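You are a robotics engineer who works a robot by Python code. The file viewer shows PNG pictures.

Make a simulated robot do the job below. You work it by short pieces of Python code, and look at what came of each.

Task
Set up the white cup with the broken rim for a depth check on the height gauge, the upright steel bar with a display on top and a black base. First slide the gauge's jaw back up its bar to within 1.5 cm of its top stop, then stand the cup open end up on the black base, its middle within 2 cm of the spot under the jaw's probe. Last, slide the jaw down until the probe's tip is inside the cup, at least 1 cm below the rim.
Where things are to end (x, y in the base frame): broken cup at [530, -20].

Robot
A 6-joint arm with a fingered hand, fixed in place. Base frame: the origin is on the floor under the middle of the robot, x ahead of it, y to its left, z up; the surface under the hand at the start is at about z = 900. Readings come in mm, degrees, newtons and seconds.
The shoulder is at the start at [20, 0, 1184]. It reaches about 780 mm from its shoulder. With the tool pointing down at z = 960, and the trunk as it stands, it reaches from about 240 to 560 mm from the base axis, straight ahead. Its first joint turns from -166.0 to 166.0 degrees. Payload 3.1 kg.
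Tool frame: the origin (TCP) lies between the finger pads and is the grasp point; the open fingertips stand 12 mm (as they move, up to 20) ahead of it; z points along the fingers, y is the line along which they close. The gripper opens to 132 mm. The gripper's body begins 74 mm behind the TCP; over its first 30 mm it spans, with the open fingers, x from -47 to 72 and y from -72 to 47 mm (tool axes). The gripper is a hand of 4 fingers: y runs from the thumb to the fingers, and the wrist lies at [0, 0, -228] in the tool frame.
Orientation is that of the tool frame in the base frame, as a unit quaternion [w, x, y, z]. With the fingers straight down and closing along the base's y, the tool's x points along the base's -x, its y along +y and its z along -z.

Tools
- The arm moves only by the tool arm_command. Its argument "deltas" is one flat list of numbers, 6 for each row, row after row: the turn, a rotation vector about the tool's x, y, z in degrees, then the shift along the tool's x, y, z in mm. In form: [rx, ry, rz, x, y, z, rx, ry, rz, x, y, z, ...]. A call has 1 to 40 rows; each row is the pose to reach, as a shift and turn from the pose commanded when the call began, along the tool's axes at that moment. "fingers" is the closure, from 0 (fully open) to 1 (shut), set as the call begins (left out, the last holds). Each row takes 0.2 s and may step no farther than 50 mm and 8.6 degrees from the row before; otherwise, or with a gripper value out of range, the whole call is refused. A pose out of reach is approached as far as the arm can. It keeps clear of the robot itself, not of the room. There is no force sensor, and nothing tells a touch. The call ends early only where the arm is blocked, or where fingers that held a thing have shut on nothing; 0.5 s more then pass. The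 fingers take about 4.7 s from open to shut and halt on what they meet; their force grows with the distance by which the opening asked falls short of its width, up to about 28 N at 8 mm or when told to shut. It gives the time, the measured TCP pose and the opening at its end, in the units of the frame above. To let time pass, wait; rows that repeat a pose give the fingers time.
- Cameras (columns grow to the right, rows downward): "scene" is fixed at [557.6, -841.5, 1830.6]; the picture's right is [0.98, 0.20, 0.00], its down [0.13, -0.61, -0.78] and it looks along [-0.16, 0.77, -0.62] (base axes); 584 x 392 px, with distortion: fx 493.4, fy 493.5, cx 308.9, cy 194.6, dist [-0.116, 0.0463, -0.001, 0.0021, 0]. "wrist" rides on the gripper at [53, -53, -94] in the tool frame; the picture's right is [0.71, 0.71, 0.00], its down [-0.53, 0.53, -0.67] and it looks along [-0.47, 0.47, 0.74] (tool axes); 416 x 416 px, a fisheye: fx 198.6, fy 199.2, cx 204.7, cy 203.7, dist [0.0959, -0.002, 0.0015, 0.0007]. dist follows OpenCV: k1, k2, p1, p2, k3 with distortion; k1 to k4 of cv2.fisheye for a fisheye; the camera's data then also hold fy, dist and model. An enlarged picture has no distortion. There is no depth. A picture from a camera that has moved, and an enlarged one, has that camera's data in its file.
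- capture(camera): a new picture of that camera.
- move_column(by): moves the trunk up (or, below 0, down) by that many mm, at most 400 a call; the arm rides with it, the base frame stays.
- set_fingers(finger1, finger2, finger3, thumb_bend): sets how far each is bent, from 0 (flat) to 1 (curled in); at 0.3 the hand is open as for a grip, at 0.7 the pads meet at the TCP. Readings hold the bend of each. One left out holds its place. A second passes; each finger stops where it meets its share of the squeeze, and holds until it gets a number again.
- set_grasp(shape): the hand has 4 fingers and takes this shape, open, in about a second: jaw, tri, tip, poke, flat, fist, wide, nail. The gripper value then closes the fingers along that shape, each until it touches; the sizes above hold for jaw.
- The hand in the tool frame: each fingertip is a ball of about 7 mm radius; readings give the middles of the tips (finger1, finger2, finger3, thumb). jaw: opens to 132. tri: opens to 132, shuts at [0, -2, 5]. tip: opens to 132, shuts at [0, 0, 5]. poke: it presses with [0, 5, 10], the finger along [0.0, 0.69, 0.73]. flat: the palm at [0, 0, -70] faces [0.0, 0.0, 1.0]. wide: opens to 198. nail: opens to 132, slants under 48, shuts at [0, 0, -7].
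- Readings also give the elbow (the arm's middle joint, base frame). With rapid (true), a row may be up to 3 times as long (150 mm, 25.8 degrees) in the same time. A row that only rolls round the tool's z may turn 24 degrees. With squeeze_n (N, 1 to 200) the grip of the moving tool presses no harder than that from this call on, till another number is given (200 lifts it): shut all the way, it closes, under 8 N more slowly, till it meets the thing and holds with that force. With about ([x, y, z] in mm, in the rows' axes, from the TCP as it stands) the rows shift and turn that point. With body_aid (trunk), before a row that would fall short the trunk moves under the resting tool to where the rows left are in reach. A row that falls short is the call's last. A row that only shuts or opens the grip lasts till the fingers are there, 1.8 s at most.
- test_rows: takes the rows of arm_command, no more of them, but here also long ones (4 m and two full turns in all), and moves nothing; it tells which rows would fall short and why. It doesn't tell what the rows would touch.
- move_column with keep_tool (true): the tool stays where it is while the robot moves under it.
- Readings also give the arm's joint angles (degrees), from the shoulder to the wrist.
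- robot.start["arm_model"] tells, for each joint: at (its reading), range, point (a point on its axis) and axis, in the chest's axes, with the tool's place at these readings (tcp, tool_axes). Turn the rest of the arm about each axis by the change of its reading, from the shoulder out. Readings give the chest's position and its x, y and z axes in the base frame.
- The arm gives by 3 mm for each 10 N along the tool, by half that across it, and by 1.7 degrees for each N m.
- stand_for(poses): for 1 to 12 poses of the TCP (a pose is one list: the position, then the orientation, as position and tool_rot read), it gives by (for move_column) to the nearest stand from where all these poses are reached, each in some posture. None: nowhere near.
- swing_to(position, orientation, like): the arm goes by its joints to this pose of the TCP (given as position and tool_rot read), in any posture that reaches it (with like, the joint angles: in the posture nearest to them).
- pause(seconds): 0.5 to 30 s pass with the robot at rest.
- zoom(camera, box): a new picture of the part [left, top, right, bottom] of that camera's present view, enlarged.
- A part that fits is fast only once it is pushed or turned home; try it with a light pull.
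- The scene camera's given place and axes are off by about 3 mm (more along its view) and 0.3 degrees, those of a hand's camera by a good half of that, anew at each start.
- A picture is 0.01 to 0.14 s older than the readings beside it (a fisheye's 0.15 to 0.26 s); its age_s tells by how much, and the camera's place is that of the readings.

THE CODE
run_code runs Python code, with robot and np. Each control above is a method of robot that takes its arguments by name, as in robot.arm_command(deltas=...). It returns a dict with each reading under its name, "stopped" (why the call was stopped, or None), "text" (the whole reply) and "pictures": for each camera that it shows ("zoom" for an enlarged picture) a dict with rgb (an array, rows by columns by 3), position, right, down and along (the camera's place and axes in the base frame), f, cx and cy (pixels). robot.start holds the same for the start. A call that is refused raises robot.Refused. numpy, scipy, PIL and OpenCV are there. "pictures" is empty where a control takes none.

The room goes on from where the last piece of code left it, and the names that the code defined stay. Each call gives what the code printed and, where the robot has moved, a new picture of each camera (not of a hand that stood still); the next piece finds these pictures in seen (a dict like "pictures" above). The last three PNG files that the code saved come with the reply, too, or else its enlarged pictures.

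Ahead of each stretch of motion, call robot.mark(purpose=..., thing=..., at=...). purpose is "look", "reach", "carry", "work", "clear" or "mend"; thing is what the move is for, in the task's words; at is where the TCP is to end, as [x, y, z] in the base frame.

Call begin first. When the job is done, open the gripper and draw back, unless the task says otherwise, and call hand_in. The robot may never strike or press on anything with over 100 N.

Request:
begin()

```text
The code runs in /workdir/runs/start0.
t: 0.0
position: [385.2, 103.8, 1306.5]
tool_rot: [-0.001, -0.001, 1.0, 0.0]
finger_gap: 131.7
shape: jaw
bend: [0.3, 0.3, 0.3, 0.3]
fingertips: [[72.3, 0.1, 4.9], [-0.2, 71.7, 4.9], [-72.5, 0.3, 4.7], [0.2, -72.8, 4.4]]
joint angles: [-15.8, 20.2, 0.0, 54.1, 0.0, 105.7, -74.2]
elbow: [143.1, 36.5, 1430.1]
trunk travel left (down, up): [-308.0, 77.0]
chest position: [0.6, 2.2, 1182.5]
chest axes: [[1.0, 0.0, -0.001], [0.0, 1.0, -0.001], [0.001, 0.001, 1.0]]
at 0 s; pictures: scene, wrist
```

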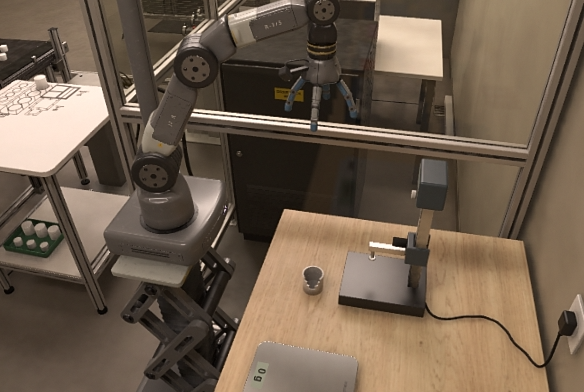

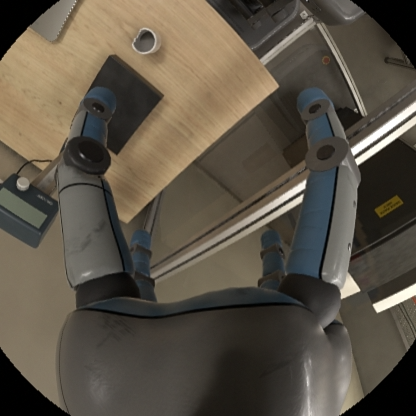

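```python
print(robot.start.keys())
print(robot.start['arm_model'])
for k,v in robot.start['pictures'].items():
    print(k,{a:b for a,b in v.items() if a!='rgb'})
z1=robot.zoom(camera='scene',box=[330,140,480,330])
z2=robot.zoom(camera='scene',box=[355,210,445,300])
z3=robot.zoom(camera='scene',box=[283,250,343,310])
for z in (z1,z2,z3):
    print({a:(b if a!='rgb' else b.shape) for a,b in z['pictures']['zoom'].items()})
```

```text
dict_keys(['stopped', 'text', 't', 'position', 'tool_rot', 'finger_gap', 'shape', 'bend', 'fingertips', 'joint angles', 'elbow', 'trunk travel left (down, up)', 'chest position', 'chest axes', 'pictures', 'arm_model'])
{'at': [-15.85, 20.23, 0.0, 54.1, 0.0, 105.67, -74.15], 'range': [[-164.0, 164.0], [-84.0, 118.0], [0.0, 0.0], [2.0, 147.0], [-164.0, 164.0], [-115.0, 115.0], [-172.0, 172.0]], 'point': [[19.0, -1.0, -150.4], [18.8, -1.2, 0.7], [46.1, 6.5, 78.1], [140.3, 33.1, 247.0], [211.6, 53.3, 302.8], [381.8, 101.6, 352.7], [381.9, 101.7, 282.7]], 'axis': [[0.001, 0.001, -1.0], [-0.273, 0.962, 0.0007], [0.0, 0.0, 0.0], [-0.273, 0.962, 0.0007], [0.926, 0.2626, 0.2713], [-0.273, 0.962, 0.0006], [0.0011, 0.0009, -1.0]], 'slides': [False, False, False, False, False, False, False], 'tcp': [382.1, 101.8, 124.8], 'tool_axes': [[-1.0, 0.0, -0.0011], [0.0, 1.0, 0.0009], [0.0011, 0.0009, -1.0]]}
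scene {'position': array([ 557.6, -841.5, 1830.6]), 'right': array([0.979 , 0.2039, 0.    ]), 'down': array([ 0.1266, -0.6078, -0.784 ]), 'along': array([-0.1598,  0.7675, -0.6208]), 'f': 493.4, 'cx': 308.9, 'cy': 194.6, 'fy': 493.5, 'dist': array([-0.116 ,  0.0463, -0.001 ,  0.0021,  0.    ]), 'model': 'radial', 'age_s': 0.037}
wrist {'position': array([ 332.6,   50.5, 1401.7]), 'right': array([-7.057e-01,  7.085e-01,  3.000e-04]), 'down': array([0.528 , 0.5257, 0.6669]), 'along': array([ 0.4723,  0.4709, -0.7451]), 'f': 198.6, 'cx': 204.7, 'cy': 203.7, 'fy': 199.2, 'dist': array([ 0.0959, -0.002 ,  0.0015,  0.0007]), 'model': 'fisheye', 'age_s': 0.2}
{'position': array([ 557.6, -841.5, 1830.6]), 'right': array([0.979 , 0.2039, 0.    ]), 'down': array([ 0.1266, -0.6078, -0.784 ]), 'along': array([-0.1598,  0.7675, -0.6208]), 'f': 997.9, 'cx': 94.1, 'cy': 111.6, 'age_s': 0.037, 'rgb': (391, 584, 3)}
{'position': array([ 557.6, -841.5, 1830.6]), 'right': array([0.979 , 0.2039, 0.    ]), 'down': array([ 0.1266, -0.6078, -0.784 ]), 'along': array([-0.1598,  0.7675, -0.6208]), 'f': 2112.5, 'cx': -101.9, 'cy': -66.0, 'age_s': 0.037, 'rgb': (391, 584, 3)}
{'position': array([ 557.6, -841.5, 1830.6]), 'right': array([0.979 , 0.2039, 0.    ]), 'down': array([ 0.1266, -0.6078, -0.784 ]), 'along': array([-0.1598,  0.7675, -0.6208]), 'f': 3179.8, 'cx': 265.7, 'cy': -357.7, 'age_s': 0.037, 'rgb': (391, 584, 3)}
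at 0 s; pictures: 002_zoom.png, 003_zoom.png, 004_zoom.png
```

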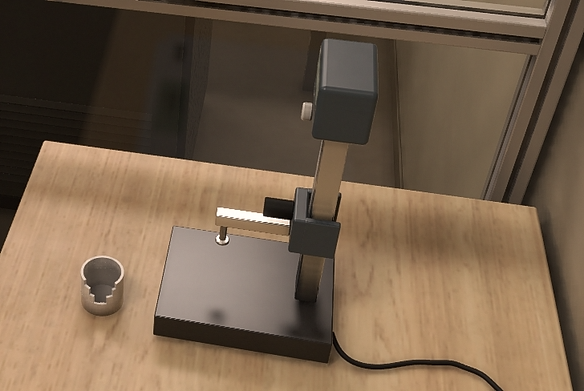

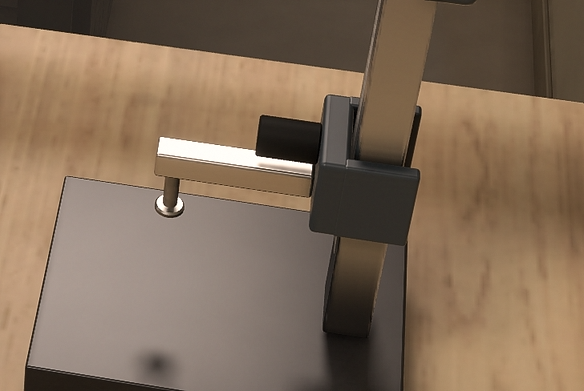

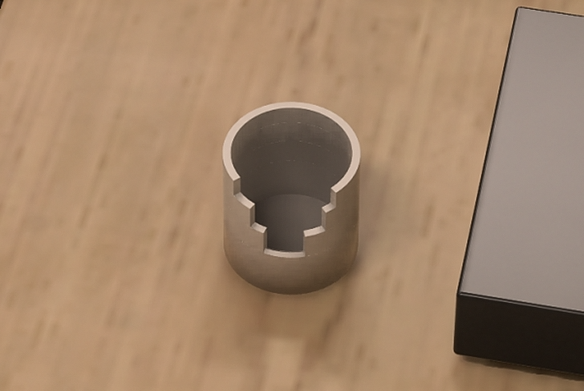

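```python
from PIL import Image
import cv2
def Z(cam,box,name=None,s=2):
    p=robot.zoom(camera=cam,box=box)['pictures']['zoom']
    if name:
        im=Image.fromarray(p['rgb']); im.resize((im.width*s,im.height*s),Image.LANCZOS).save(name)
    return p
w1=Z('wrist',[70,10,190,130],'w1.png')
w2=Z('wrist',[0,110,130,250],'w2.png')
s1=Z('scene',[385,150,465,230],'s1.png')
for p in (w1,w2,s1): print({a:(b if a!='rgb' else b.shape) for a,b in p.items()})
```

```text
{'position': array([ 332.6,   50.5, 1401.7]), 'right': array([-7.057e-01,  7.085e-01,  3.000e-04]), 'down': array([0.528 , 0.5257, 0.6669]), 'along': array([ 0.4723,  0.4709, -0.7451]), 'f': 375.5, 'cx': 417.4, 'cy': 559.6, 'age_s': 0.2, 'rgb': (416, 416, 3)}
{'position': array([ 332.6,   50.5, 1401.7]), 'right': array([-7.057e-01,  7.085e-01,  3.000e-04]), 'down': array([0.528 , 0.5257, 0.6669]), 'along': array([ 0.4723,  0.4709, -0.7451]), 'f': 372.1, 'cx': 561.3, 'cy': 276.3, 'age_s': 0.2, 'rgb': (416, 416, 3)}
{'position': array([ 557.6, -841.5, 1830.6]), 'right': array([0.979 , 0.2039, 0.    ]), 'down': array([ 0.1266, -0.6078, -0.784 ]), 'along': array([-0.1598,  0.7675, -0.6208]), 'f': 2389.3, 'cx': -274.5, 'cy': 217.8, 'age_s': 0.037, 'rgb': (391, 584, 3)}
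at 0 s; pictures: w1.png, w2.png, s1.png
```

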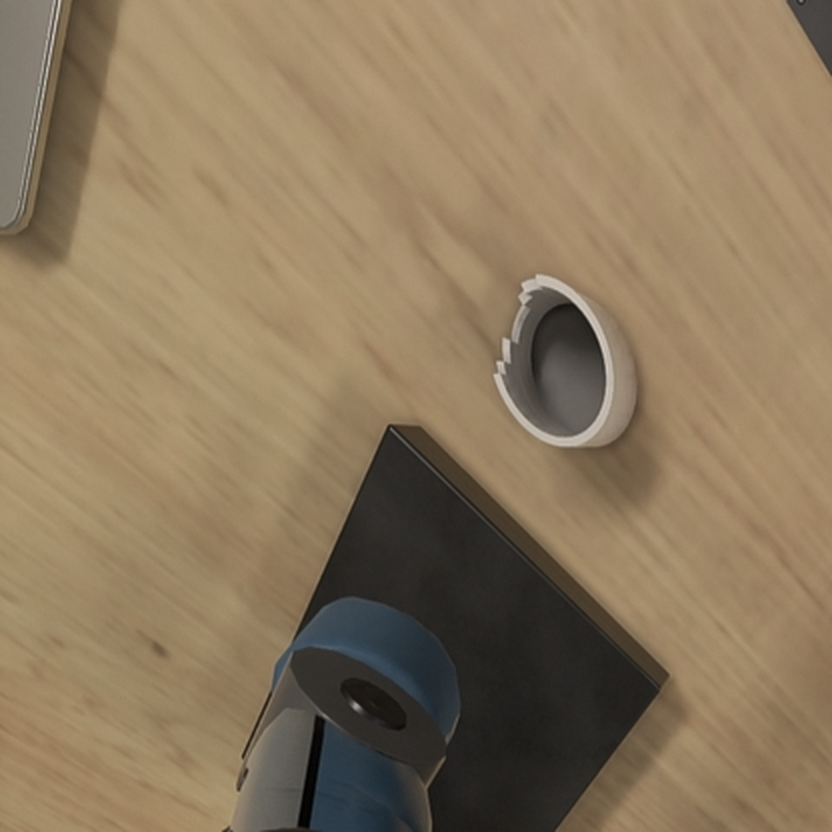

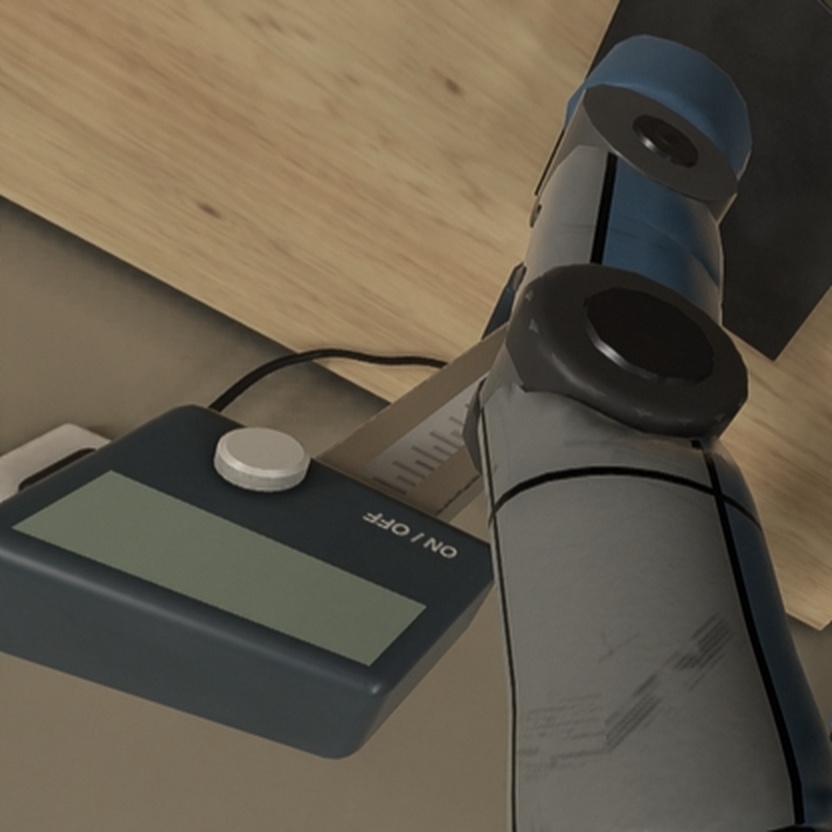

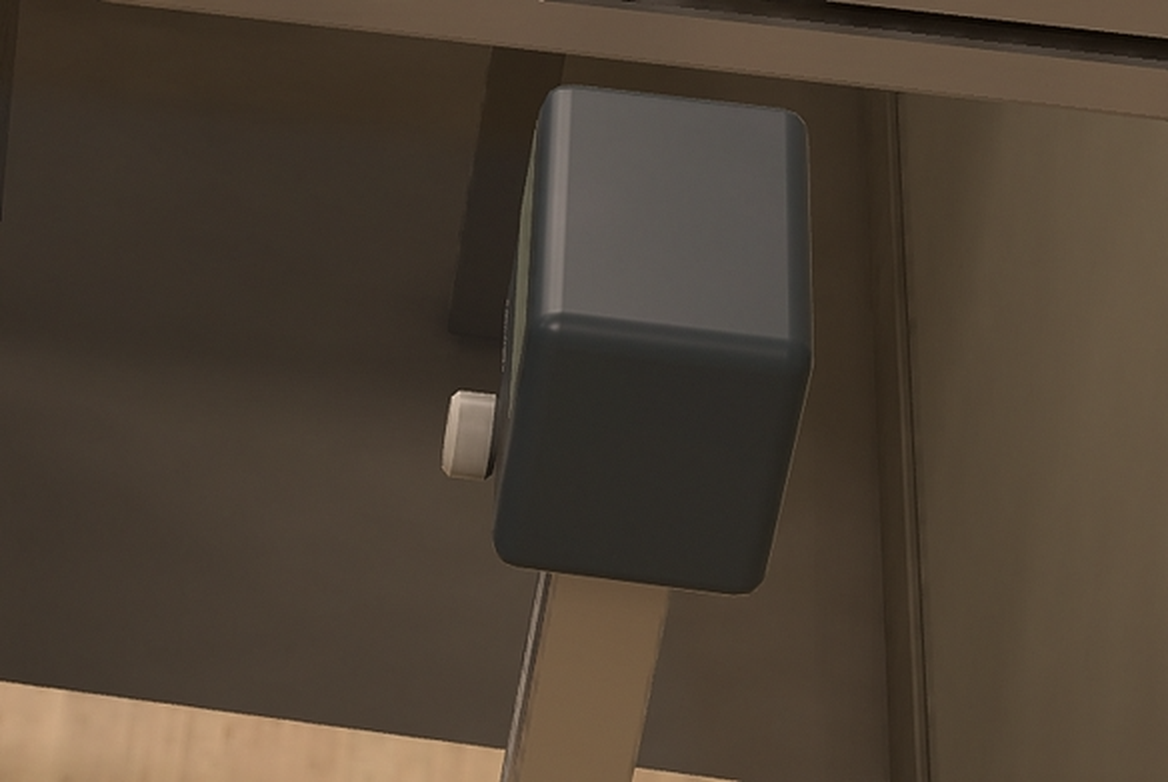

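```python
np.set_printoptions(precision=1,suppress=True)
def ray(p,u,v,s=1):
    u=(u+.5)/s-.5; v=(v+.5)/s-.5
    if 'dist' in p:
        K=np.array([[p['f'],0,p['cx']],[0,p['fy'],p['cy']],[0,0,1]])
        pt=np.array([[[u,v]]],float)
        x,y=(cv2.fisheye.undistortPoints(pt,K,p['dist']) if p['model']=='fisheye' else cv2.undistortPoints(pt,K,p['dist']))[0,0]
    else: x=(u-p['cx'])/p['f']; y=(v-p['cy'])/p['f']
    d=p['right']*x+p['down']*y+p['along']
    return p['position'],d/np.linalg.norm(d)
def onp(r,val,ax=2):
    o,d=r; return o+d*(val-o[ax])/d[ax]
def tri(*rs):
    A=sum(np.eye(3)-np.outer(d,d) for o,d in rs); b=sum((np.eye(3)-np.outer(d,d))@o for o,d in rs)
    X=np.linalg.solve(A,b)
    return X,[round(float(np.linalg.norm(np.cross(X-o,d))),1) for o,d in rs]
def proj(p,X,s=1):
    X=np.atleast_2d(np.array(X,float))-p['position']
    c=np.stack([X@p['right'],X@p['down'],X@p['along']],1)
    if 'dist' in p:
        K=np.array([[p['f'],0,p['cx']],[0,p['fy'],p['cy']],[0,0,1]])
        if p['model']=='fisheye': uv=cv2.fisheye.projectPoints(c[None],np.zeros(3),np.zeros(3),K,p['dist'])[0][0]
        else: uv=cv2.projectPoints(c,np.zeros(3),np.zeros(3),K,p['dist'])[0][:,0]
    else: uv=np.stack([c[:,0]/c[:,2]*p['f']+p['cx'],c[:,1]/c[:,2]*p['f']+p['cy']],1)
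    return (uv+.5)*s-.5
Z1,Z2,Z3=[z['pictures']['zoom'] for z in (z1,z2,z3)]
print('base near-left top',tri(ray(Z3,457,292),ray(w1,391,427,2)))
print('base near-left bot',tri(ray(Z3,454,352),ray(w1,417,426,2)))
print('base far-left top',tri(ray(Z3,517,8),ray(w1,660,688,2)))
print('base far-right top',tri(ray(Z1,333,245),ray(w2,775,360,2)))
print('button',tri(ray(s1,449,434,2),ray(w2,262,452,2)))
print('disp top far',tri(ray(s1,560,90,2),ray(w2,350,745,2)))
print('disp bottom near',tri(ray(s1,497,555,2),ray(w2,190,408,2)))
print('disp top near', tri(ray(s1,553,325,2),ray(w2,-20,560,2)))
s2=Z('scene',[360,225,435,275],'s2.png')
s3=Z('scene',[330,240,435,325],'s3.png')
w3=Z('wrist',[120,15,175,70],'w3.png')
```

```text
base near-left top (array([470.6, -95.7, 941.2]), [1.7, 1.7])
base near-left bot (array([470.8, -97. , 909.6]), [1.7, 1.7])
base far-left top (array([471. ,  52.5, 939. ]), [1.7, 1.7])
base far-right top (array([667. ,  53.3, 944.6]), [2.9, 2.9])
button (array([ 601.2,  -41.9, 1217.8]), [0.6, 0.6])
disp top far (array([ 618.3,   19.3, 1273. ]), [7.0, 7.0])
disp bottom near (array([ 613.3,  -65.4, 1206.4]), [0.6, 0.6])
disp top near (array([ 617.5,  -62.2, 1265.4]), [1.4, 1.4])
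at 0 s; pictures: s2.png, s3.png, w3.png
```

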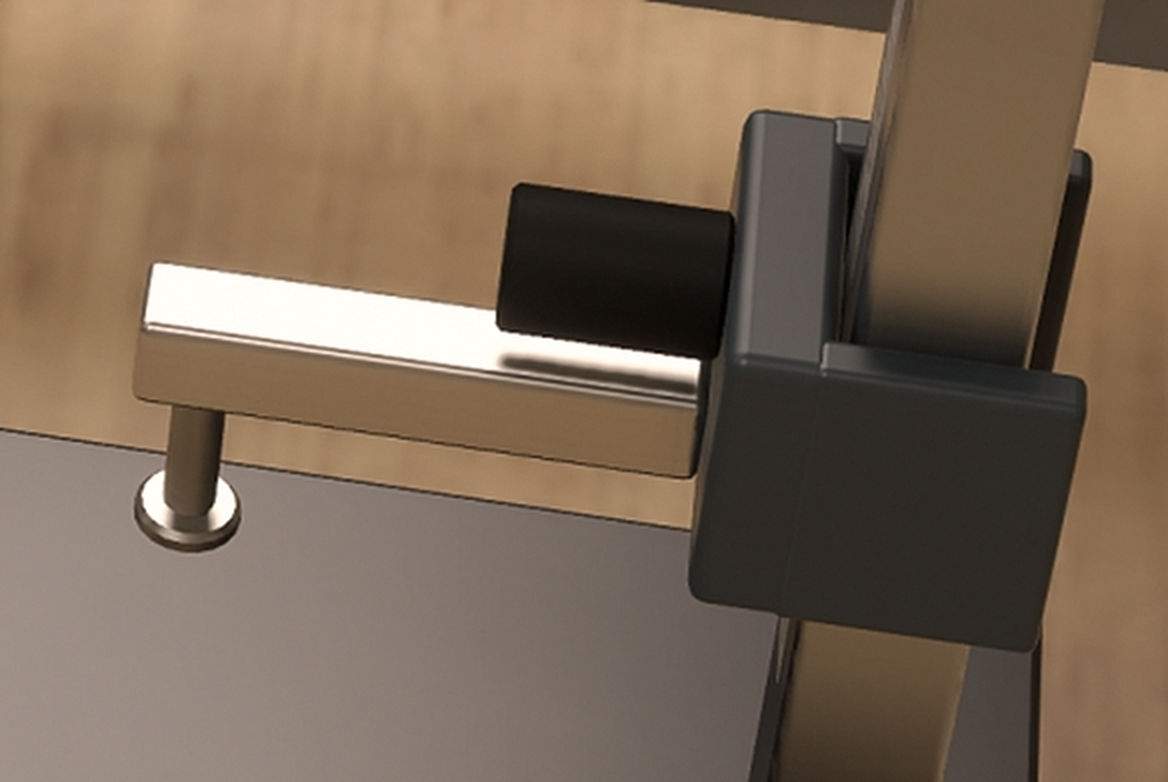

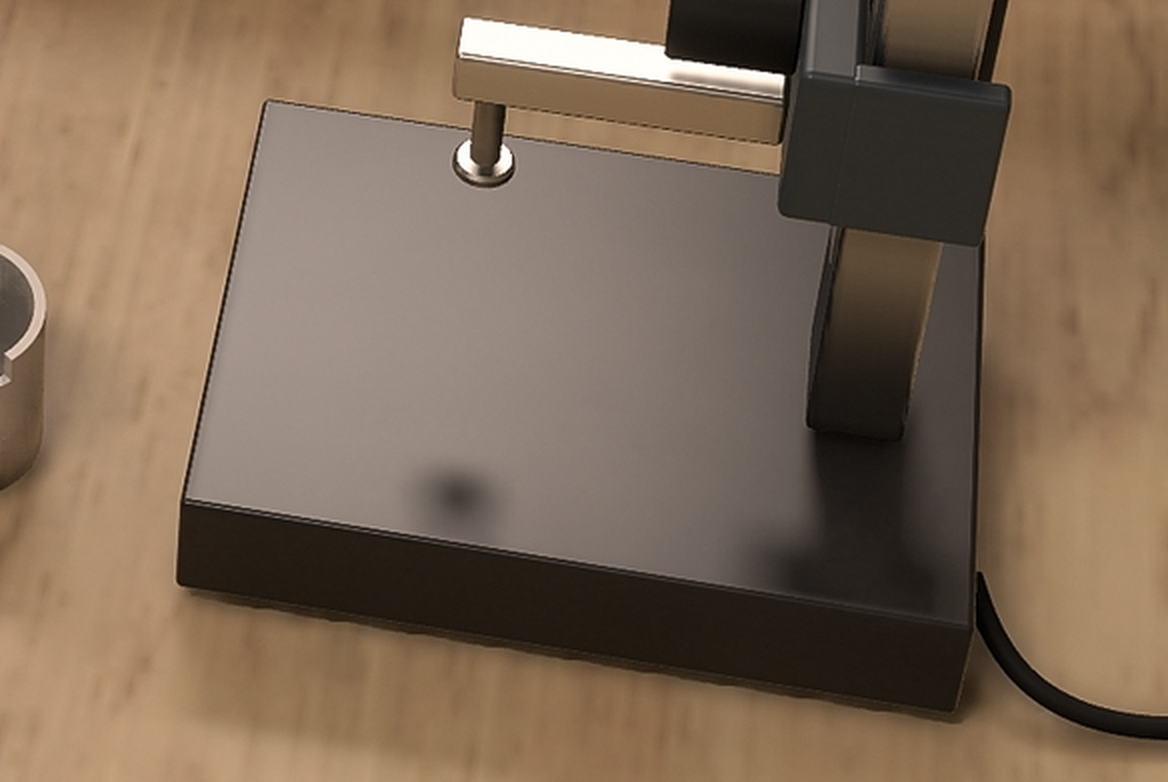

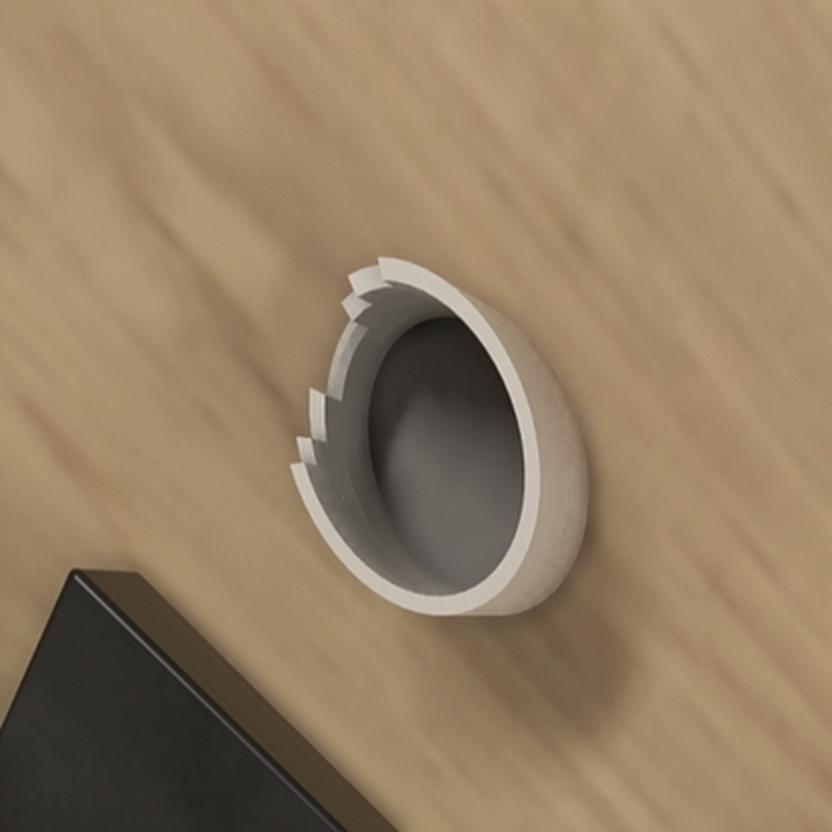

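```python
for zt in (935,940):
  print('zt',zt)
  for n,uv in dict(fl=(266,101),nl=(185,500),nr=(972,627),fr=(985,240),colL=(809,428),colR=(903,438)).items():
    print(n,onp(ray(s3,*uv,2),zt))
Y0=-21
for n,(uv,y) in dict(knob_tl=((516,183),None),knob_bl=((498,328),None),knobmidL=((506,256),Y0),knobmidR=((726,285),Y0),probe_disc=((188,508),Y0),probe_bot=((188,516),Y0),
   arm_tipfar=((153,263),Y0+7),arm_tipnear=((143,328),Y0-7),arm_tipbot=((133,398),Y0-7),arm_rootnear=((698,402),Y0-7),arm_rootbot=((692,477),Y0-7),
   car_far=((752,111),Y0+29),car_near=((722,360),Y0-29),car_nearbot=((690,598),Y0-29),car_backnear=((1085,400),Y0-29),car_backbot=((1036,652),Y0-29)).items():
    print(n,onp(ray(s2,*uv,2),Y0 if y is None else y,1))
print('dispbot',onp(ray(s1,500,562,2),-66,1),onp(ray(s1,760,595,2),-66,1))
print('cup rim corners')
print(tri(ray(Z3,233,180),ray(w3,379,258,2)))
print(tri(ray(Z3,337,193),ray(w3,291,465,2)))
print(tri(ray(Z3,266,254),ray(w3,352,318,2)))
from scipy.optimize import least_squares
rim_s=[(223,150),(292,102),(361,155),(240,118),(344,120),(233,180),(337,193),(353,178)]
rim_w=[(379,258),(291,465),(440,615),(540,470),(470,300),(340,563),(520,565),(518,375)]
for zz in (945,950,955,960,965):
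  for pts,p,s in ((rim_s,Z3,1),(rim_w,w3,2)):
    P=np.array([onp(ray(p,*uv,s),zz)[:2] for uv in pts])
    r=least_squares(lambda c:np.linalg.norm(P-c[:2],axis=1)-c[2],[400,-50,25]);print(zz,r.x,np.abs(r.fun).max().round(1))
print('cup bottom',[onp(ray(Z3,288,294),z) for z in (900,905,910)])
print('table corner',tri(ray(Z1,44,141),ray(robot.start['pictures']['wrist'],279,87)))
```

```text
zt 935
fl [472.4  58.1 935. ]
nl [472.6 -89.8 935. ]
nr [672.2 -89.8 935. ]
fr [672.9  45.1 935. ]
colL [629.  -32.5 935. ]
colR [653.2 -30.9 935. ]
zt 940
fl [472.8  53.1 940. ]
nl [473.1 -94.  940. ]
nr [671.6 -94.  940. ]
fr [672.3  40.2 940. ]
colL [628.6 -37.  940. ]
colR [652.7 -35.5 940. ]
knob_tl [ 578.5  -21.  1078.6]
knob_bl [ 579.   -21.  1049.5]
knobmidL [ 578.6  -21.  1064. ]
knobmidR [ 610.2  -21.  1064.4]
probe_disc [ 537.2  -21.  1003.3]
probe_bot [ 537.3  -21.  1001.6]
arm_tipfar [ 527.8  -14.  1046.1]
arm_tipnear [ 527.9  -28.  1046.1]
arm_tipbot [ 527.5  -28.  1031.5]
arm_rootnear [ 608.7  -28.  1047.2]
arm_rootbot [ 609.6  -28.  1032. ]
car_far [ 611.5    8.  1072.6]
car_near [ 609.6  -50.  1077.1]
car_nearbot [ 610.8  -50.  1029.3]
car_backnear [ 659.4  -50.  1079.4]
car_backbot [ 660.1  -50.  1028.7]
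dispbot [ 614.4  -66.  1205.8] [ 666.2  -66.  1206. ]
cup rim corners
(array([382.6, -69.9, 952.6]), [2.1, 2.1])
(array([420.8, -68.1, 952.1]), [2.3, 2.3])
(array([396.8, -77.4, 923.7]), [1.8, 1.8])
945 [401.7 -44.8  25.8] 0.3
945 [399.8 -54.3  26.1] 0.4
950 [402.6 -49.3  25.7] 0.3
950 [399.1 -53.2  25.8] 0.4
955 [403.4 -53.8  25.5] 0.3
955 [398.3 -52.   25.5] 0.4
960 [404.3 -58.3  25.4] 0.3
960 [397.6 -50.9  25.2] 0.4
965 [405.2 -62.8  25.2] 0.3
965 [396.9 -49.7  24.9] 0.4
cup bottom [array([406.4, -74.2, 900. ]), array([407.2, -78.3, 905. ]), array([408. , -82.4, 910. ])]
table corner (array([258.7, 230.2, 897.1]), [1.3, 1.3])
at 0 s; pictures: none, as the robot has not moved
```

```python
h1=Z('scene',[265,40,375,140],'h1.png')
h2=Z('scene',[265,0,375,90],'h2.png')
h3=Z('scene',[90,0,400,300],'h3.png')
print(robot.start['text'])
```

```text
t: 0.0
position: [385.2, 103.8, 1306.5]
tool_rot: [-0.001, -0.001, 1.0, 0.0]
finger_gap: 131.7
shape: jaw
bend: [0.3, 0.3, 0.3, 0.3]
fingertips: [[72.3, 0.1, 4.9], [-0.2, 71.7, 4.9], [-72.5, 0.3, 4.7], [0.2, -72.8, 4.4]]
joint angles: [-15.8, 20.2, 0.0, 54.1, 0.0, 105.7, -74.2]
elbow: [143.1, 36.5, 1430.1]
trunk travel left (down, up): [-308.0, 77.0]
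chest position: [0.6, 2.2, 1182.5]
chest axes: [[1.0, 0.0, -0.001], [0.0, 1.0, -0.001], [0.001, 0.001, 1.0]]
at 0 s; pictures: h1.png, h2.png, h3.png
```

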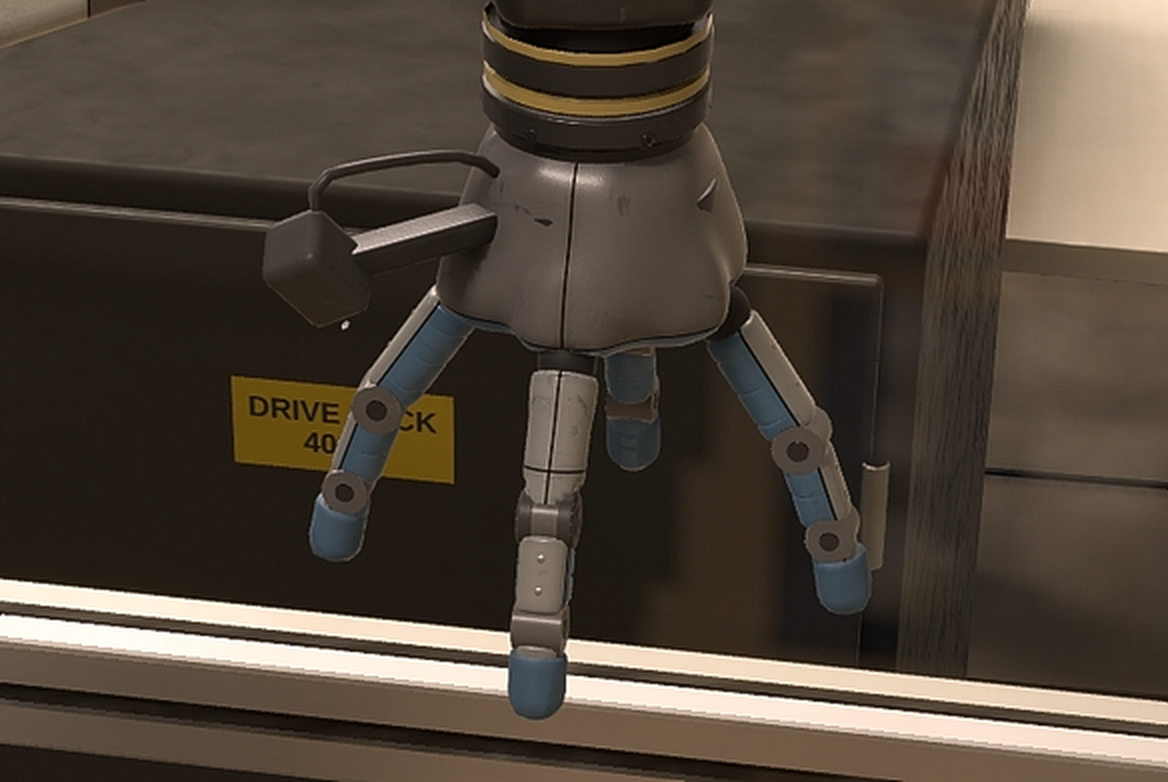

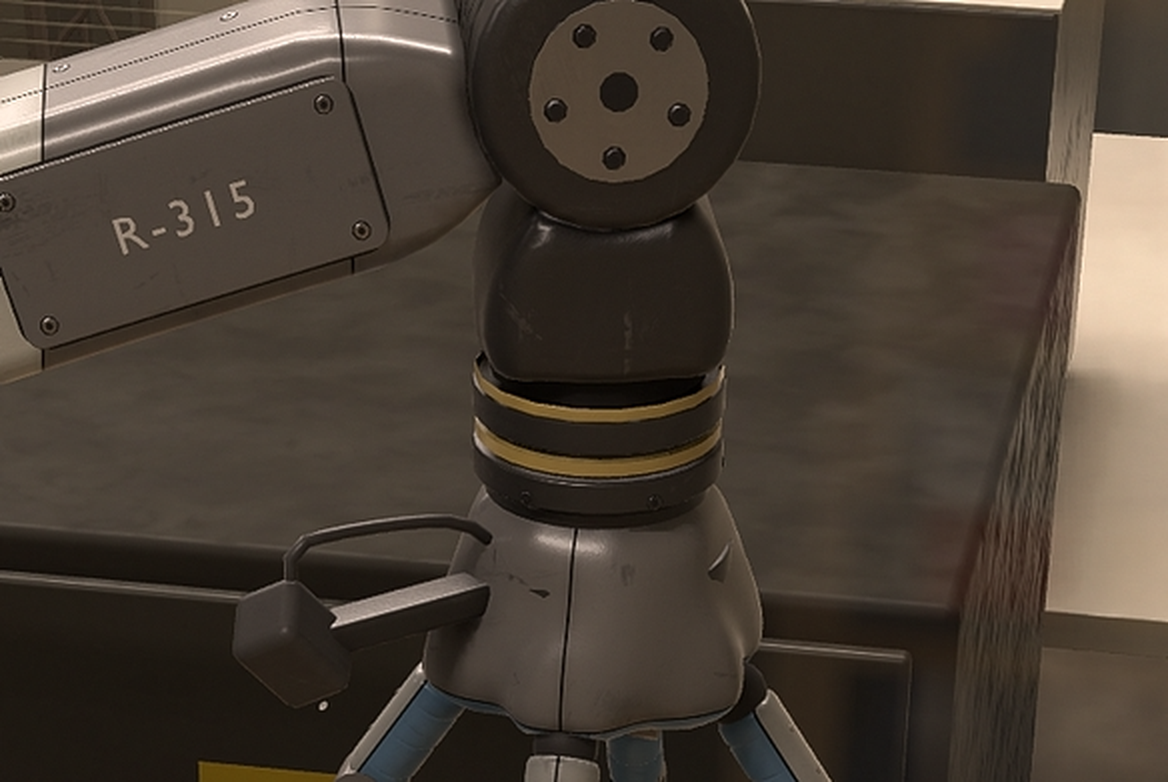

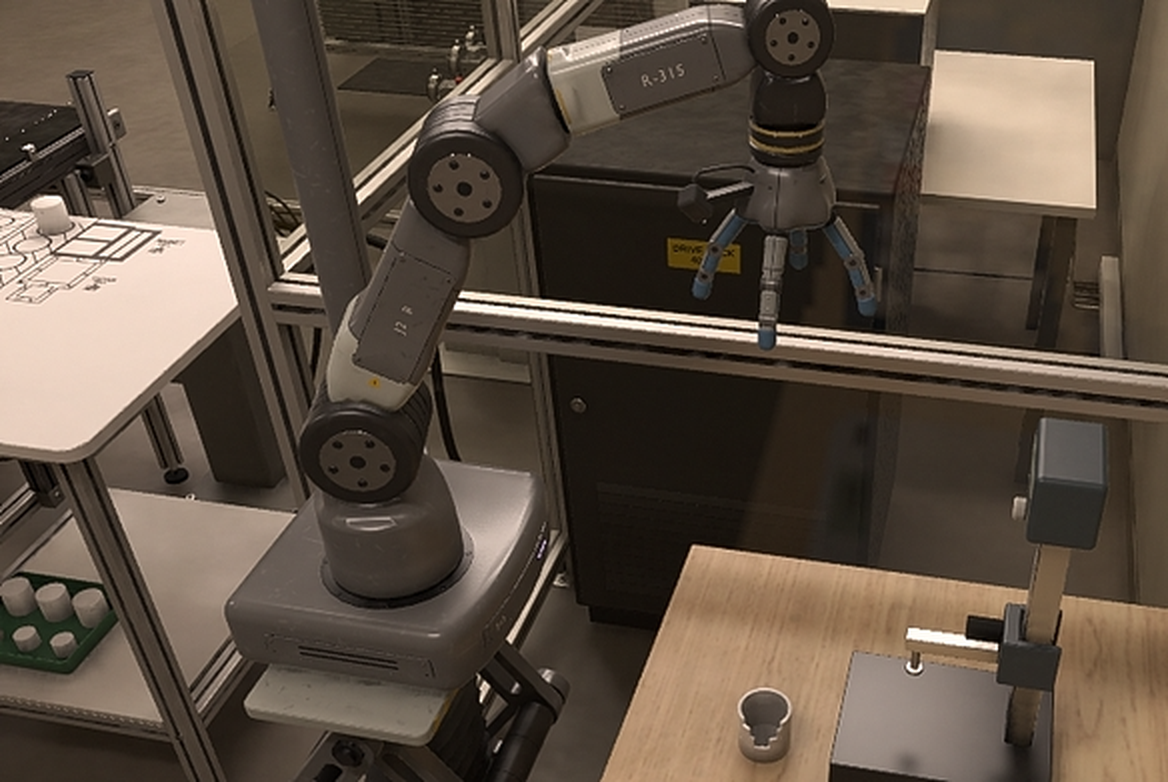

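```python
from scipy.spatial.transform import Rotation as Rot, Slerp
def q2R(q): return Rot.from_quat([q[1],q[2],q[3],q[0]]).as_matrix()
def R2q(R):
    q=Rot.from_matrix(R).as_quat(); return [q[3],q[0],q[1],q[2]]
P0=np.array(robot.start['position']);R0=q2R(robot.start['tool_rot'])
for uv in [(722,305),(798,450),(829,541),(843,586),(462,292),(376,410),(344,493),(335,535),(745,250),(712,70),(483,70)]:
    print(uv,R0.T@(onp(ray(h1,*uv,2),103.8-(7 if uv in [(798,450),(829,541),(376,410),(344,493)] else 0),1)-P0))
AM=robot.start['arm_model']
CH=np.array(robot.start['chest position']);CA=np.array(robot.start['chest axes']).T
def fk(q,dz=0):
    R=np.eye(3);t=np.zeros(3)
    for i in range(7):
        a=np.array(AM['axis'][i]);
        if not a.any(): continue
        Ri=Rot.from_rotvec(a/np.linalg.norm(a)*np.radians(q[i]-AM['at'][i])).as_matrix();p=np.array(AM['point'][i])
        t=t+R@(p-Ri@p);R=R@Ri
    return CH+[0,0,dz]+CA@(R@np.array(AM['tcp'])+t),CA@R@np.array(AM['tool_axes']).T
print(fk(AM['at']))
def ik(P,R,q0,dz=0):
    idx=[0,1,3,4,5,6]
    def f(x):
        q=np.zeros(7);q[idx]=x;p,r=fk(q,dz)
        return np.r_[p-P,200*Rot.from_matrix(r.T@R).as_rotvec(),1e-3*(x-np.array(q0)[idx])]
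    s=least_squares(f,np.array(q0,float)[idx]);q=np.zeros(7);q[idx]=s.x
    return q,round(float(np.abs(s.fun[:6]).max()),1)
def ori(tilt,roll=0,yaw=0):
    # tilt from straight down towards +x (fingers point forward), roll about tool z, yaw about base z
    return (Rot.from_euler('z',yaw,degrees=True)*Rot.from_euler('y',180-tilt,degrees=True)*Rot.from_euler('z',roll,degrees=True)).as_matrix()
for tilt in (90,80,70,60):
  for z in (1064,1190):
    print(tilt,z,ik(np.array([588,-21,z]),ori(tilt),AM['at']))
for tilt in (0,20,30,40):
  for P in ([400,-52,930],[532,-21,970]):
    print(tilt,P,ik(np.array(P),ori(tilt),AM['at']))
```

```text
(722, 305) [-36.9  -0.1 -78.6]
(798, 450) [-60.4  -7.1 -41.6]
(829, 541) [-70.5  -7.1 -14.9]
(843, 586) [-74.4  -0.1   2.6]
(462, 292) [ 34.8   0.1 -75.5]
(376, 410) [ 57.9  -6.9 -41.2]
(344, 493) [ 67.7  -6.9 -14.5]
(335, 535) [72.5  0.1  3. ]
(745, 250) [-42.4  -0.1 -94.9]
(712, 70) [ -31.7   -0.1 -143.5]
(483, 70) [  28.9    0.1 -138.5]
(array([ 382.8,  104.1, 1306.8]), array([[-1.,  0.,  0.],
       [-0.,  1., -0.],
       [-0., -0., -1.]]))
90 1064 (array([  3.7,  54. ,   0. , 111.7,  -3.8, -75.7, -89.1]), 0.0)
90 1190 (array([  3.7,  30.9,   0. , 117.2,  -4.4, -58.2, -87.7]), 0.0)
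80 1064 (array([  3.7,  46.7,   0. , 113.8,  -4.1, -60.6, -88.6]), 0.0)
80 1190 (array([  3.7,  25.2,   0. , 115.4,  -5.5, -40.8, -86.4]), 0.0)
70 1064 (array([  3.6,  40.8,   0. , 112.8,  -4.8, -43.7, -87.7]), 0.0)
70 1190 (array([  3.6,  21.8,   0. , 110.7,  -8.7, -22.7, -83.2]), 0.0)
60 1064 (array([  3.4,  37. ,   0. , 108.8,  -6.8, -25.9, -85.6]), 0.0)
60 1190 (array([  3.4,  20.9,   0. , 103.3, -35.6,  -5.1, -56.1]), 0.0)
0 [400, -52, 930] (array([  7.9,  41.8,   0. , 105. ,   0. ,  33.2, -97.9]), 0.0)
0 [532, -21, 970] (array([  2.5,  60.7,   0. ,  55.7,   0. ,  63.5, -92.5]), 0.0)
20 [400, -52, 930] (array([  9.9,  35.3,   0. , 125.4, -83.6,  -3.4, -15.8]), 0.0)
20 [532, -21, 970] (array([  2.9,  45.7,   0. ,  89.2,   2.3,  25.1, -94.8]), 0.0)
30 [400, -52, 930] (array([ 11.3,  35.8,   0. , 133.4, -17. , -19.4, -83.6]), 0.0)
30 [532, -21, 970] (array([   3.2,   42.4,    0. ,  100.7,   12.9,    7.1, -105.5]), 0.0)
40 [400, -52, 930] (array([ 12.8,  39.4,   0. , 139.3, -13.1, -38.8, -89.5]), 0.0)
40 [532, -21, 970] (array([  3.4,  41.7,   0. , 109.7, -11.1, -11.6, -81.8]), 0.0)
at 0 s; pictures: none, as the robot has not moved
```

```python
Pc,Rc=P0.copy(),R0.copy()
def rows(path):
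    out=[];pp,pr=Pc,Rc;ms=ma=0
    for P,R in path:
        out+=list(Rot.from_matrix(Rc.T@R).as_rotvec(degrees=True))+list(Rc.T@(np.array(P)-Pc))
        ms=max(ms,np.linalg.norm(P-pp));ma=max(ma,np.degrees(Rot.from_matrix(pr.T@R).magnitude()));pp,pr=np.array(P),R
    return [float(x) for x in out],round(ms,1),round(ma,1)
def go(path,quiet=False,**kw):
    global Pc,Rc,last
    d,ms,ma=rows(path)
    last=robot.arm_command(deltas=d,**kw)
    Pc,Rc=np.array(path[-1][0],float),path[-1][1]
    if not quiet: print(last['text'])
    print('stopped',last['stopped'],'err',np.array(last['position'])-Pc,'rot err',Rot.from_matrix(q2R(last['tool_rot'])@Rc.T).as_rotvec(degrees=True))
    return last
def hand_spheres(r):
    S=[];rs=r if hasattr(r,'__len__') else [r]*4
    for (dx,dy),r in zip([(1,0),(0,1),(-1,0),(0,-1)],rs):
        zt=12-7*((r-39)/33)**2
        J=[(35,-77),(35+(r-35)*.64,-36-(12-zt)*.75),(35+(r-35)*.92,zt-19),(r,zt)]
        for a,b in zip(J[:-1],J[1:]):
            for t in np.linspace(0,1,6):
                rr,z=np.array(a)*(1-t)+np.array(b)*t;S.append((dx*rr,dy*rr,z,7.5))
    for a in np.linspace(0,2*np.pi,24,endpoint=False):
        for rr,z in [(39,-75),(39,-88),(39,-100),(39,-110),(28,-130),(28,-145),(28,-160),(28,-175),(28,-190)]: S.append((rr*np.cos(a),rr*np.sin(a),z,5))
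        for rr in (10,20,30): S.append((rr*np.cos(a),rr*np.sin(a),-75,5))
    S+= [(0,0,-228,48),(58,-58,-104,19),(40,-40,-112,9)]
    return np.array(S)
def boxes(T=0,cup=None):
    B=dict(table=([255,-600,800],[900,230,902]),base=([470,-96,900],[672,54,940]),bar=([627,-38,940],[654,-4,1205]),disp=([612,-67,1202],[668,25,1275]),button=([600,-52,1208],[613,-32,1228]),
      car=([608,-49,1028+T],[660,7,1078+T]),arm=([525,-28,1031+T],[609,-14,1047+T]),probe=([527,-29,1000+T],[544,-13,1031+T]))
    if cup is not None: B['cup']=(np.array(cup)+[-26,-26,0],np.array(cup)+[26,26,51])
    return B
def clear(path,r,B):
    S=hand_spheres(r);res={}
    for P,R in path:
        W=S[:,:3]@R.T+P
        for n,(lo,hi) in B.items():
            d=(np.linalg.norm(np.maximum(np.maximum(np.array(lo)-W,W-np.array(hi)),0),axis=1)-S[:,3]).min()
            res[n]=round(min(res.get(n,1e9),float(d)),1)
    return res
def ease(n,a=.2):
    t=np.linspace(0,1,2001);v=np.minimum(1,np.minimum(t,1-t)/a);s=np.cumsum(v);s/=s[-1]
    return np.interp(np.arange(1,n+1)/n,t,s)
TK=78
Rk=ori(TK,-45)
Pk=np.array([577,-21,1066.])
Ppre=Pk-Rk[:,2]*65
W0=P0-228*R0[:,2];W1=Ppre-228*Rk[:,2]
path=[]
for s in ease(20):
    W=W0+(W1-W0)*s
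    az=np.degrees(np.arctan2(W[1]-1,W[0]-20))
    R=ori(TK*s,-45*s,az*np.interp(s,[0,.45,.85,1],[0,1,1,0]))
    path.append((W+228*R[:,2],R))
q=AM['at']
for P,R in path:
    q,e=ik(P,R,q);print(P,q,e)
d,ms,ma=rows(path);print(ms,ma,clear(path,73,boxes(0,[400,-52,902])))
print(robot.test_rows(deltas=d)['text'])
print(clear([(Ppre+(Pk-Ppre)*s,Rk) for s in np.linspace(0,1,10)],32,boxes()))
```

```text
[ 387.4  102.8 1303.3] [-15.6  20.3   0.   54.8  -0.2 104.3 -75.1] 0.0
[ 392.4  100.1 1293.9] [-15.2  18.4   0.   59.7  -0.6  99.5 -77.4] 0.0
[ 400.8   95.9 1278.8] [-14.7  15.9   0.   66.8  -1.2  91.9 -80.9] 0.0
[ 412.3   90.8 1258.7] [-13.8  13.2   0.   75.4  -1.7  81.8 -85.6] 0.0
[ 425.2   85.8 1237.4] [-12.8  10.9   0.   83.8  -2.   70.8 -90.6] 0.0
[ 437.5   81.3 1217.6] [-11.8   9.4   0.   91.2  -2.   60.  -95.3] 0.0
[ 449.2   77.  1199.4] [ -10.7    8.4    0.    97.8   -1.8   49.4 -100. ] 0.0
[ 460.3   72.5 1182.6] [  -9.6    8.     0.   103.7   -1.2   39.  -104.6] 0.0
[ 470.6   67.5 1167.4] [  -8.4    8.2    0.   109.1   -0.2   28.5 -109.3] 0.0
[ 480.4   59.4 1153.5] [  -7.2    9.     0.   114.     0.1   18.  -112.6] 0.0
[ 489.3   50.  1140.8] [  -5.9   10.3    0.   118.3    0.1    7.5 -115.4] 0.0
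[ 497.    39.6 1129.4] [  -4.6   12.2    0.   122.2   -0.3   -3.2 -117.9] 0.0
[ 503.5   28.3 1119. ] [  -3.2   14.8    0.   125.5   -0.1  -13.9 -120.9] 0.0
[ 508.5   16.2 1109.6] [  -1.8   17.9    0.   128.2   -0.   -24.7 -123.7] 0.0
[ 512.1    3.3 1101.1] [  -0.3   21.6    0.   130.4   -0.   -35.5 -126.6] 0.0
[ 514.    -9.5 1093.3] [   1.3   25.9    0.   132.    -0.3  -46.2 -129.3] 0.0
[ 514.5  -17.1 1087. ] [   2.7   30.1    0.   132.9   -1.7  -55.5 -131.3] 0.0
[ 514.2  -20.1 1082.8] [   3.8   33.3    0.   133.2   -3.3  -62.1 -132.8] 0.0
[ 513.6  -20.9 1080.3] [   4.4   35.2    0.   133.3   -4.5  -66.  -133.7] 0.0
[ 513.4  -21.  1079.5] [   4.7   35.9    0.   133.3   -4.9  -67.2 -134. ] 0.0
25.4 6.5 {'table': 118.6, 'base': 80.6, 'bar': 84.2, 'disp': 80.3, 'button': 83.5, 'car': 86.5, 'arm': 29.5, 'probe': 33.7, 'cup': 93.6}
every row is in reach
fingertips at the last pose, as now bent (base frame): [[506.0, -73.0, 1030.0], [506.0, 29.0, 1030.0], [527.0, 29.0, 1129.0], [527.0, -74.0, 1130.0]]
{'table': 131.9, 'base': 93.9, 'bar': 26.8, 'disp': 110.1, 'button': 113.4, 'car': 9.2, 'arm': 8.1, 'probe': 16.0}
at 0 s; pictures: scene, wrist
```

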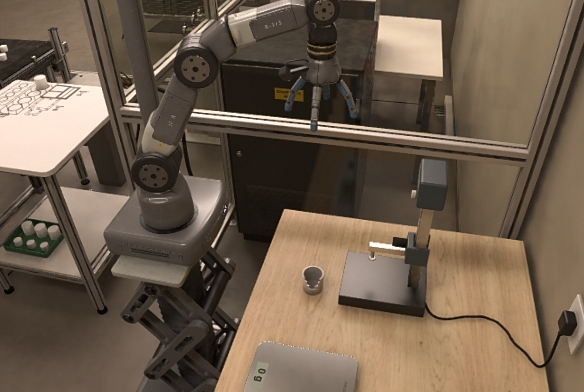

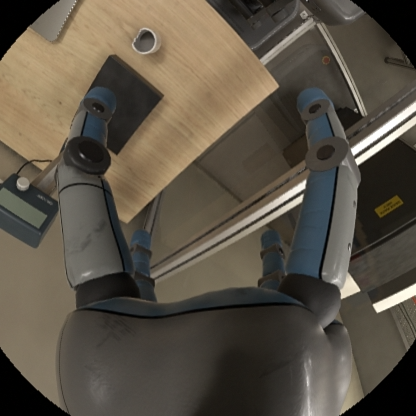

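```python
robot.mark(purpose='reach',thing="gauge's jaw",at=[float(x) for x in Pk])
go(path,fingers=0.6)
a1=Z('wrist',[110,90,310,290],'a1.png')
a2=Z('scene',[335,205,440,285],'a2.png')
```

```text
t: 5.3
position: [512.4, -22.7, 1081.9]
tool_rot: [0.582, -0.295, 0.718, -0.243]
finger_gap: 52.3
shape: jaw
bend: [0.54, 0.54, 0.54, 0.54]
fingertips: [[32.7, -0.4, 5.5], [0.0, 32.8, 4.8], [-32.9, 0.1, 4.5], [0.5, -32.6, 4.6]]
joint angles: [4.8, 35.3, 0.0, 134.1, -4.9, -67.7, -134.1]
elbow: [204.9, -17.8, 1390.4]
joints allow a turn about the tool's z of: [300.0, -30.0]
trunk travel left (down, up): [-308.0, 77.0]
chest position: [0.6, 1.8, 1182.5]
chest axes: [[1.0, 0.0, -0.001], [0.0, 1.0, -0.0007], [0.001, 0.0007, 1.0]]
stopped None err [-1.  -1.7  2.4] rot err [ 0.  -0.2 -0.3]
at 5 s; pictures: scene, wrist, a1.png, a2.png
```

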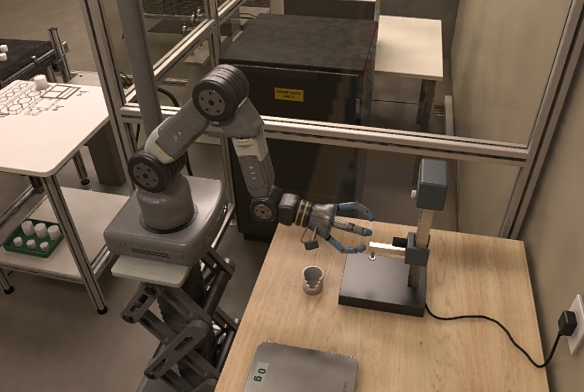

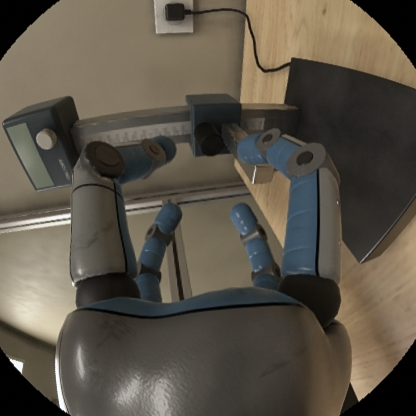

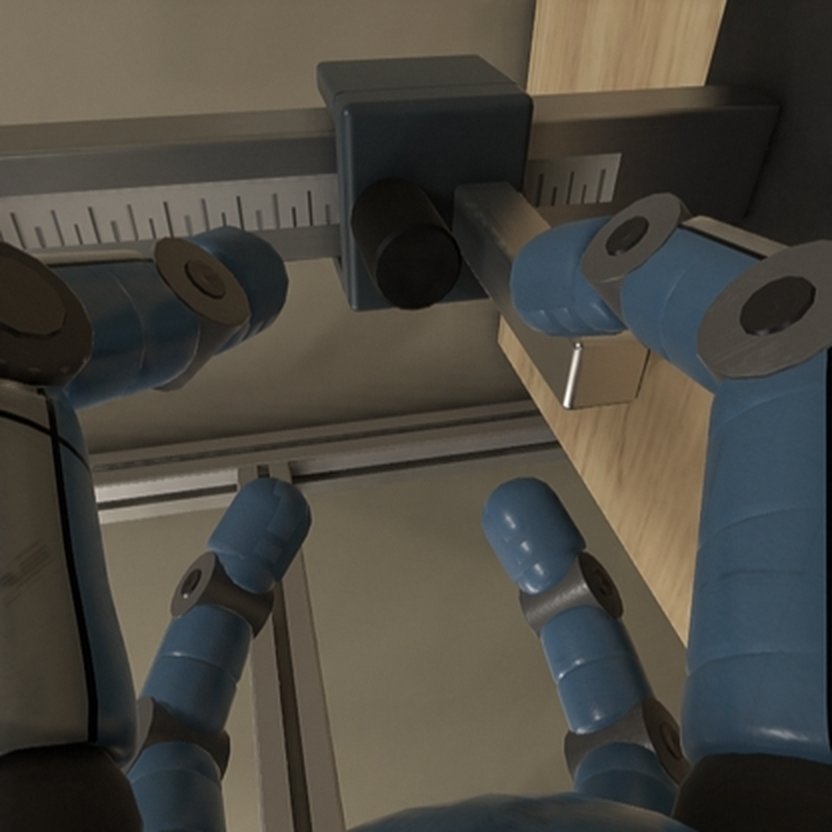

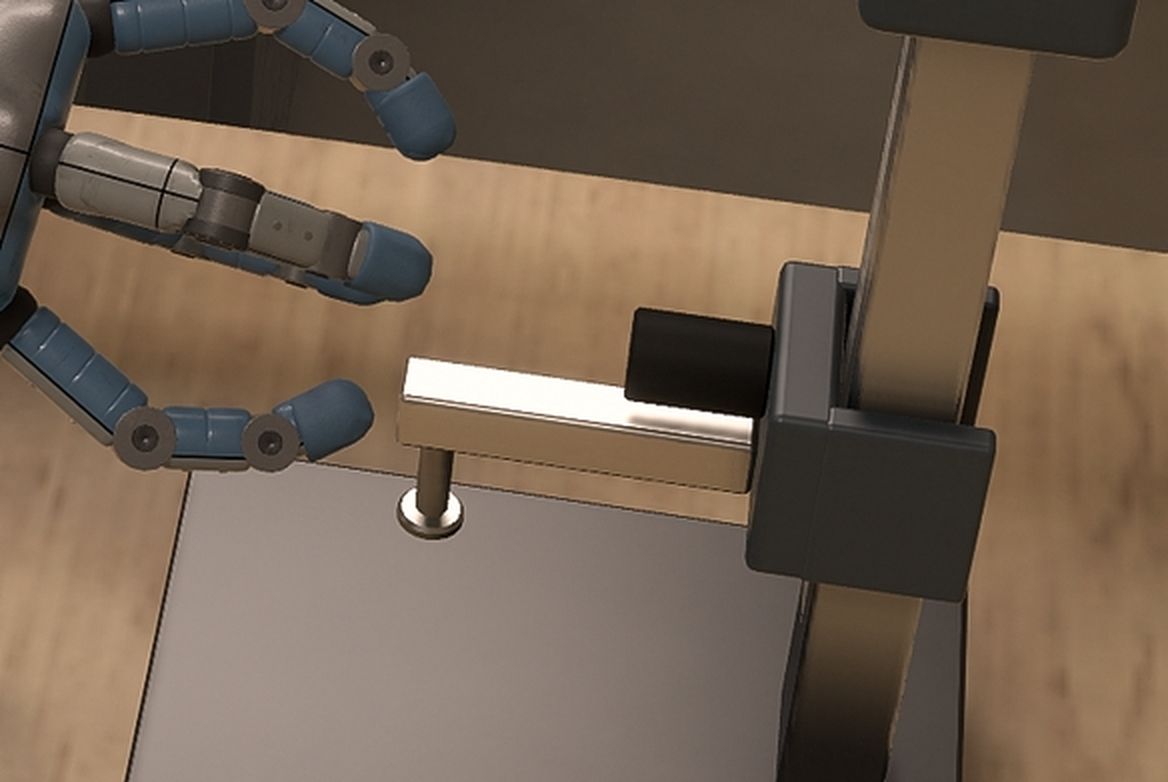

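```python
def tips(r): return np.array(r['fingertips'])@q2R(r['tool_rot']).T+r['position']
tp=tips(last);print(tp);print(proj(a1,tp,2));print(proj(a2,tp,2))
print('knob end',tri(ray(a1,418,266,2),ray(s2,506,256,2)))
print('arm tip far top',tri(ray(a1,568,408,2),ray(s2,153,263,2)))
print('arm tip near top',tri(ray(a1,578,344,2),ray(s2,143,328,2)))
print('car near top',tri(ray(a1,347,110,2),ray(s2,738,358,2)))
print('car near bot',tri(ray(a1,531,97,2),ray(s2,692,596,2)))
print('car far top',tri(ray(a1,353,308,2),ray(s2,752,114,2)))
print('col base',tri(ray(a1,779,106,2),ray(s3,809,428,2)))
Pm,Rm=np.array(last['position']),q2R(last['tool_rot'])
for uv in [(143,437),(269,441),(341,411)]:
    o,d=ray(a2,*uv,2);print(onp((Rm.T@(o-Pm),Rm.T@d),-7 if uv[0]<300 else 0,1))
a3=Z('wrist',[0,70,140,210],'a3.png')
a4=Z('wrist',[50,90,200,180],'a4.png')
```

```text
[[ 513.   -46.1 1058.4]
 [ 512.5    0.5 1058.2]
 [ 521.7    0.6 1103.7]
 [ 521.4  -46.2 1103.2]]
[[532.6 302.7]
 [503.3 519.2]
 [268.5 520.5]
 [236.8 305.2]]
[[333.3 405.2]
 [354.9 270.4]
 [408.4 131.1]
 [384.3 267.2]]
knob end (array([ 578.9,  -21. , 1061.6]), [1.8, 1.8])
arm tip far top (array([ 527.9,  -11.7, 1041.7]), [1.6, 1.6])
arm tip near top (array([ 527.9,  -26.8, 1042.5]), [1.7, 1.7])
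car near top (array([ 612.1,  -48. , 1073. ]), [2.3, 2.3])
car near bot (array([ 611. ,  -48.8, 1025.1]), [2.4, 2.4])
car far top (array([ 611.8,    5.7, 1072.7]), [1.1, 1.1])
col base (array([627.9, -38.4, 938.1]), [2.4, 2.4])
[ 52.3  -7.  -34.7]
[44.9 -7.  -6.9]
[33.4  0.   7.7]
at 5 s; pictures: a3.png, a4.png
```

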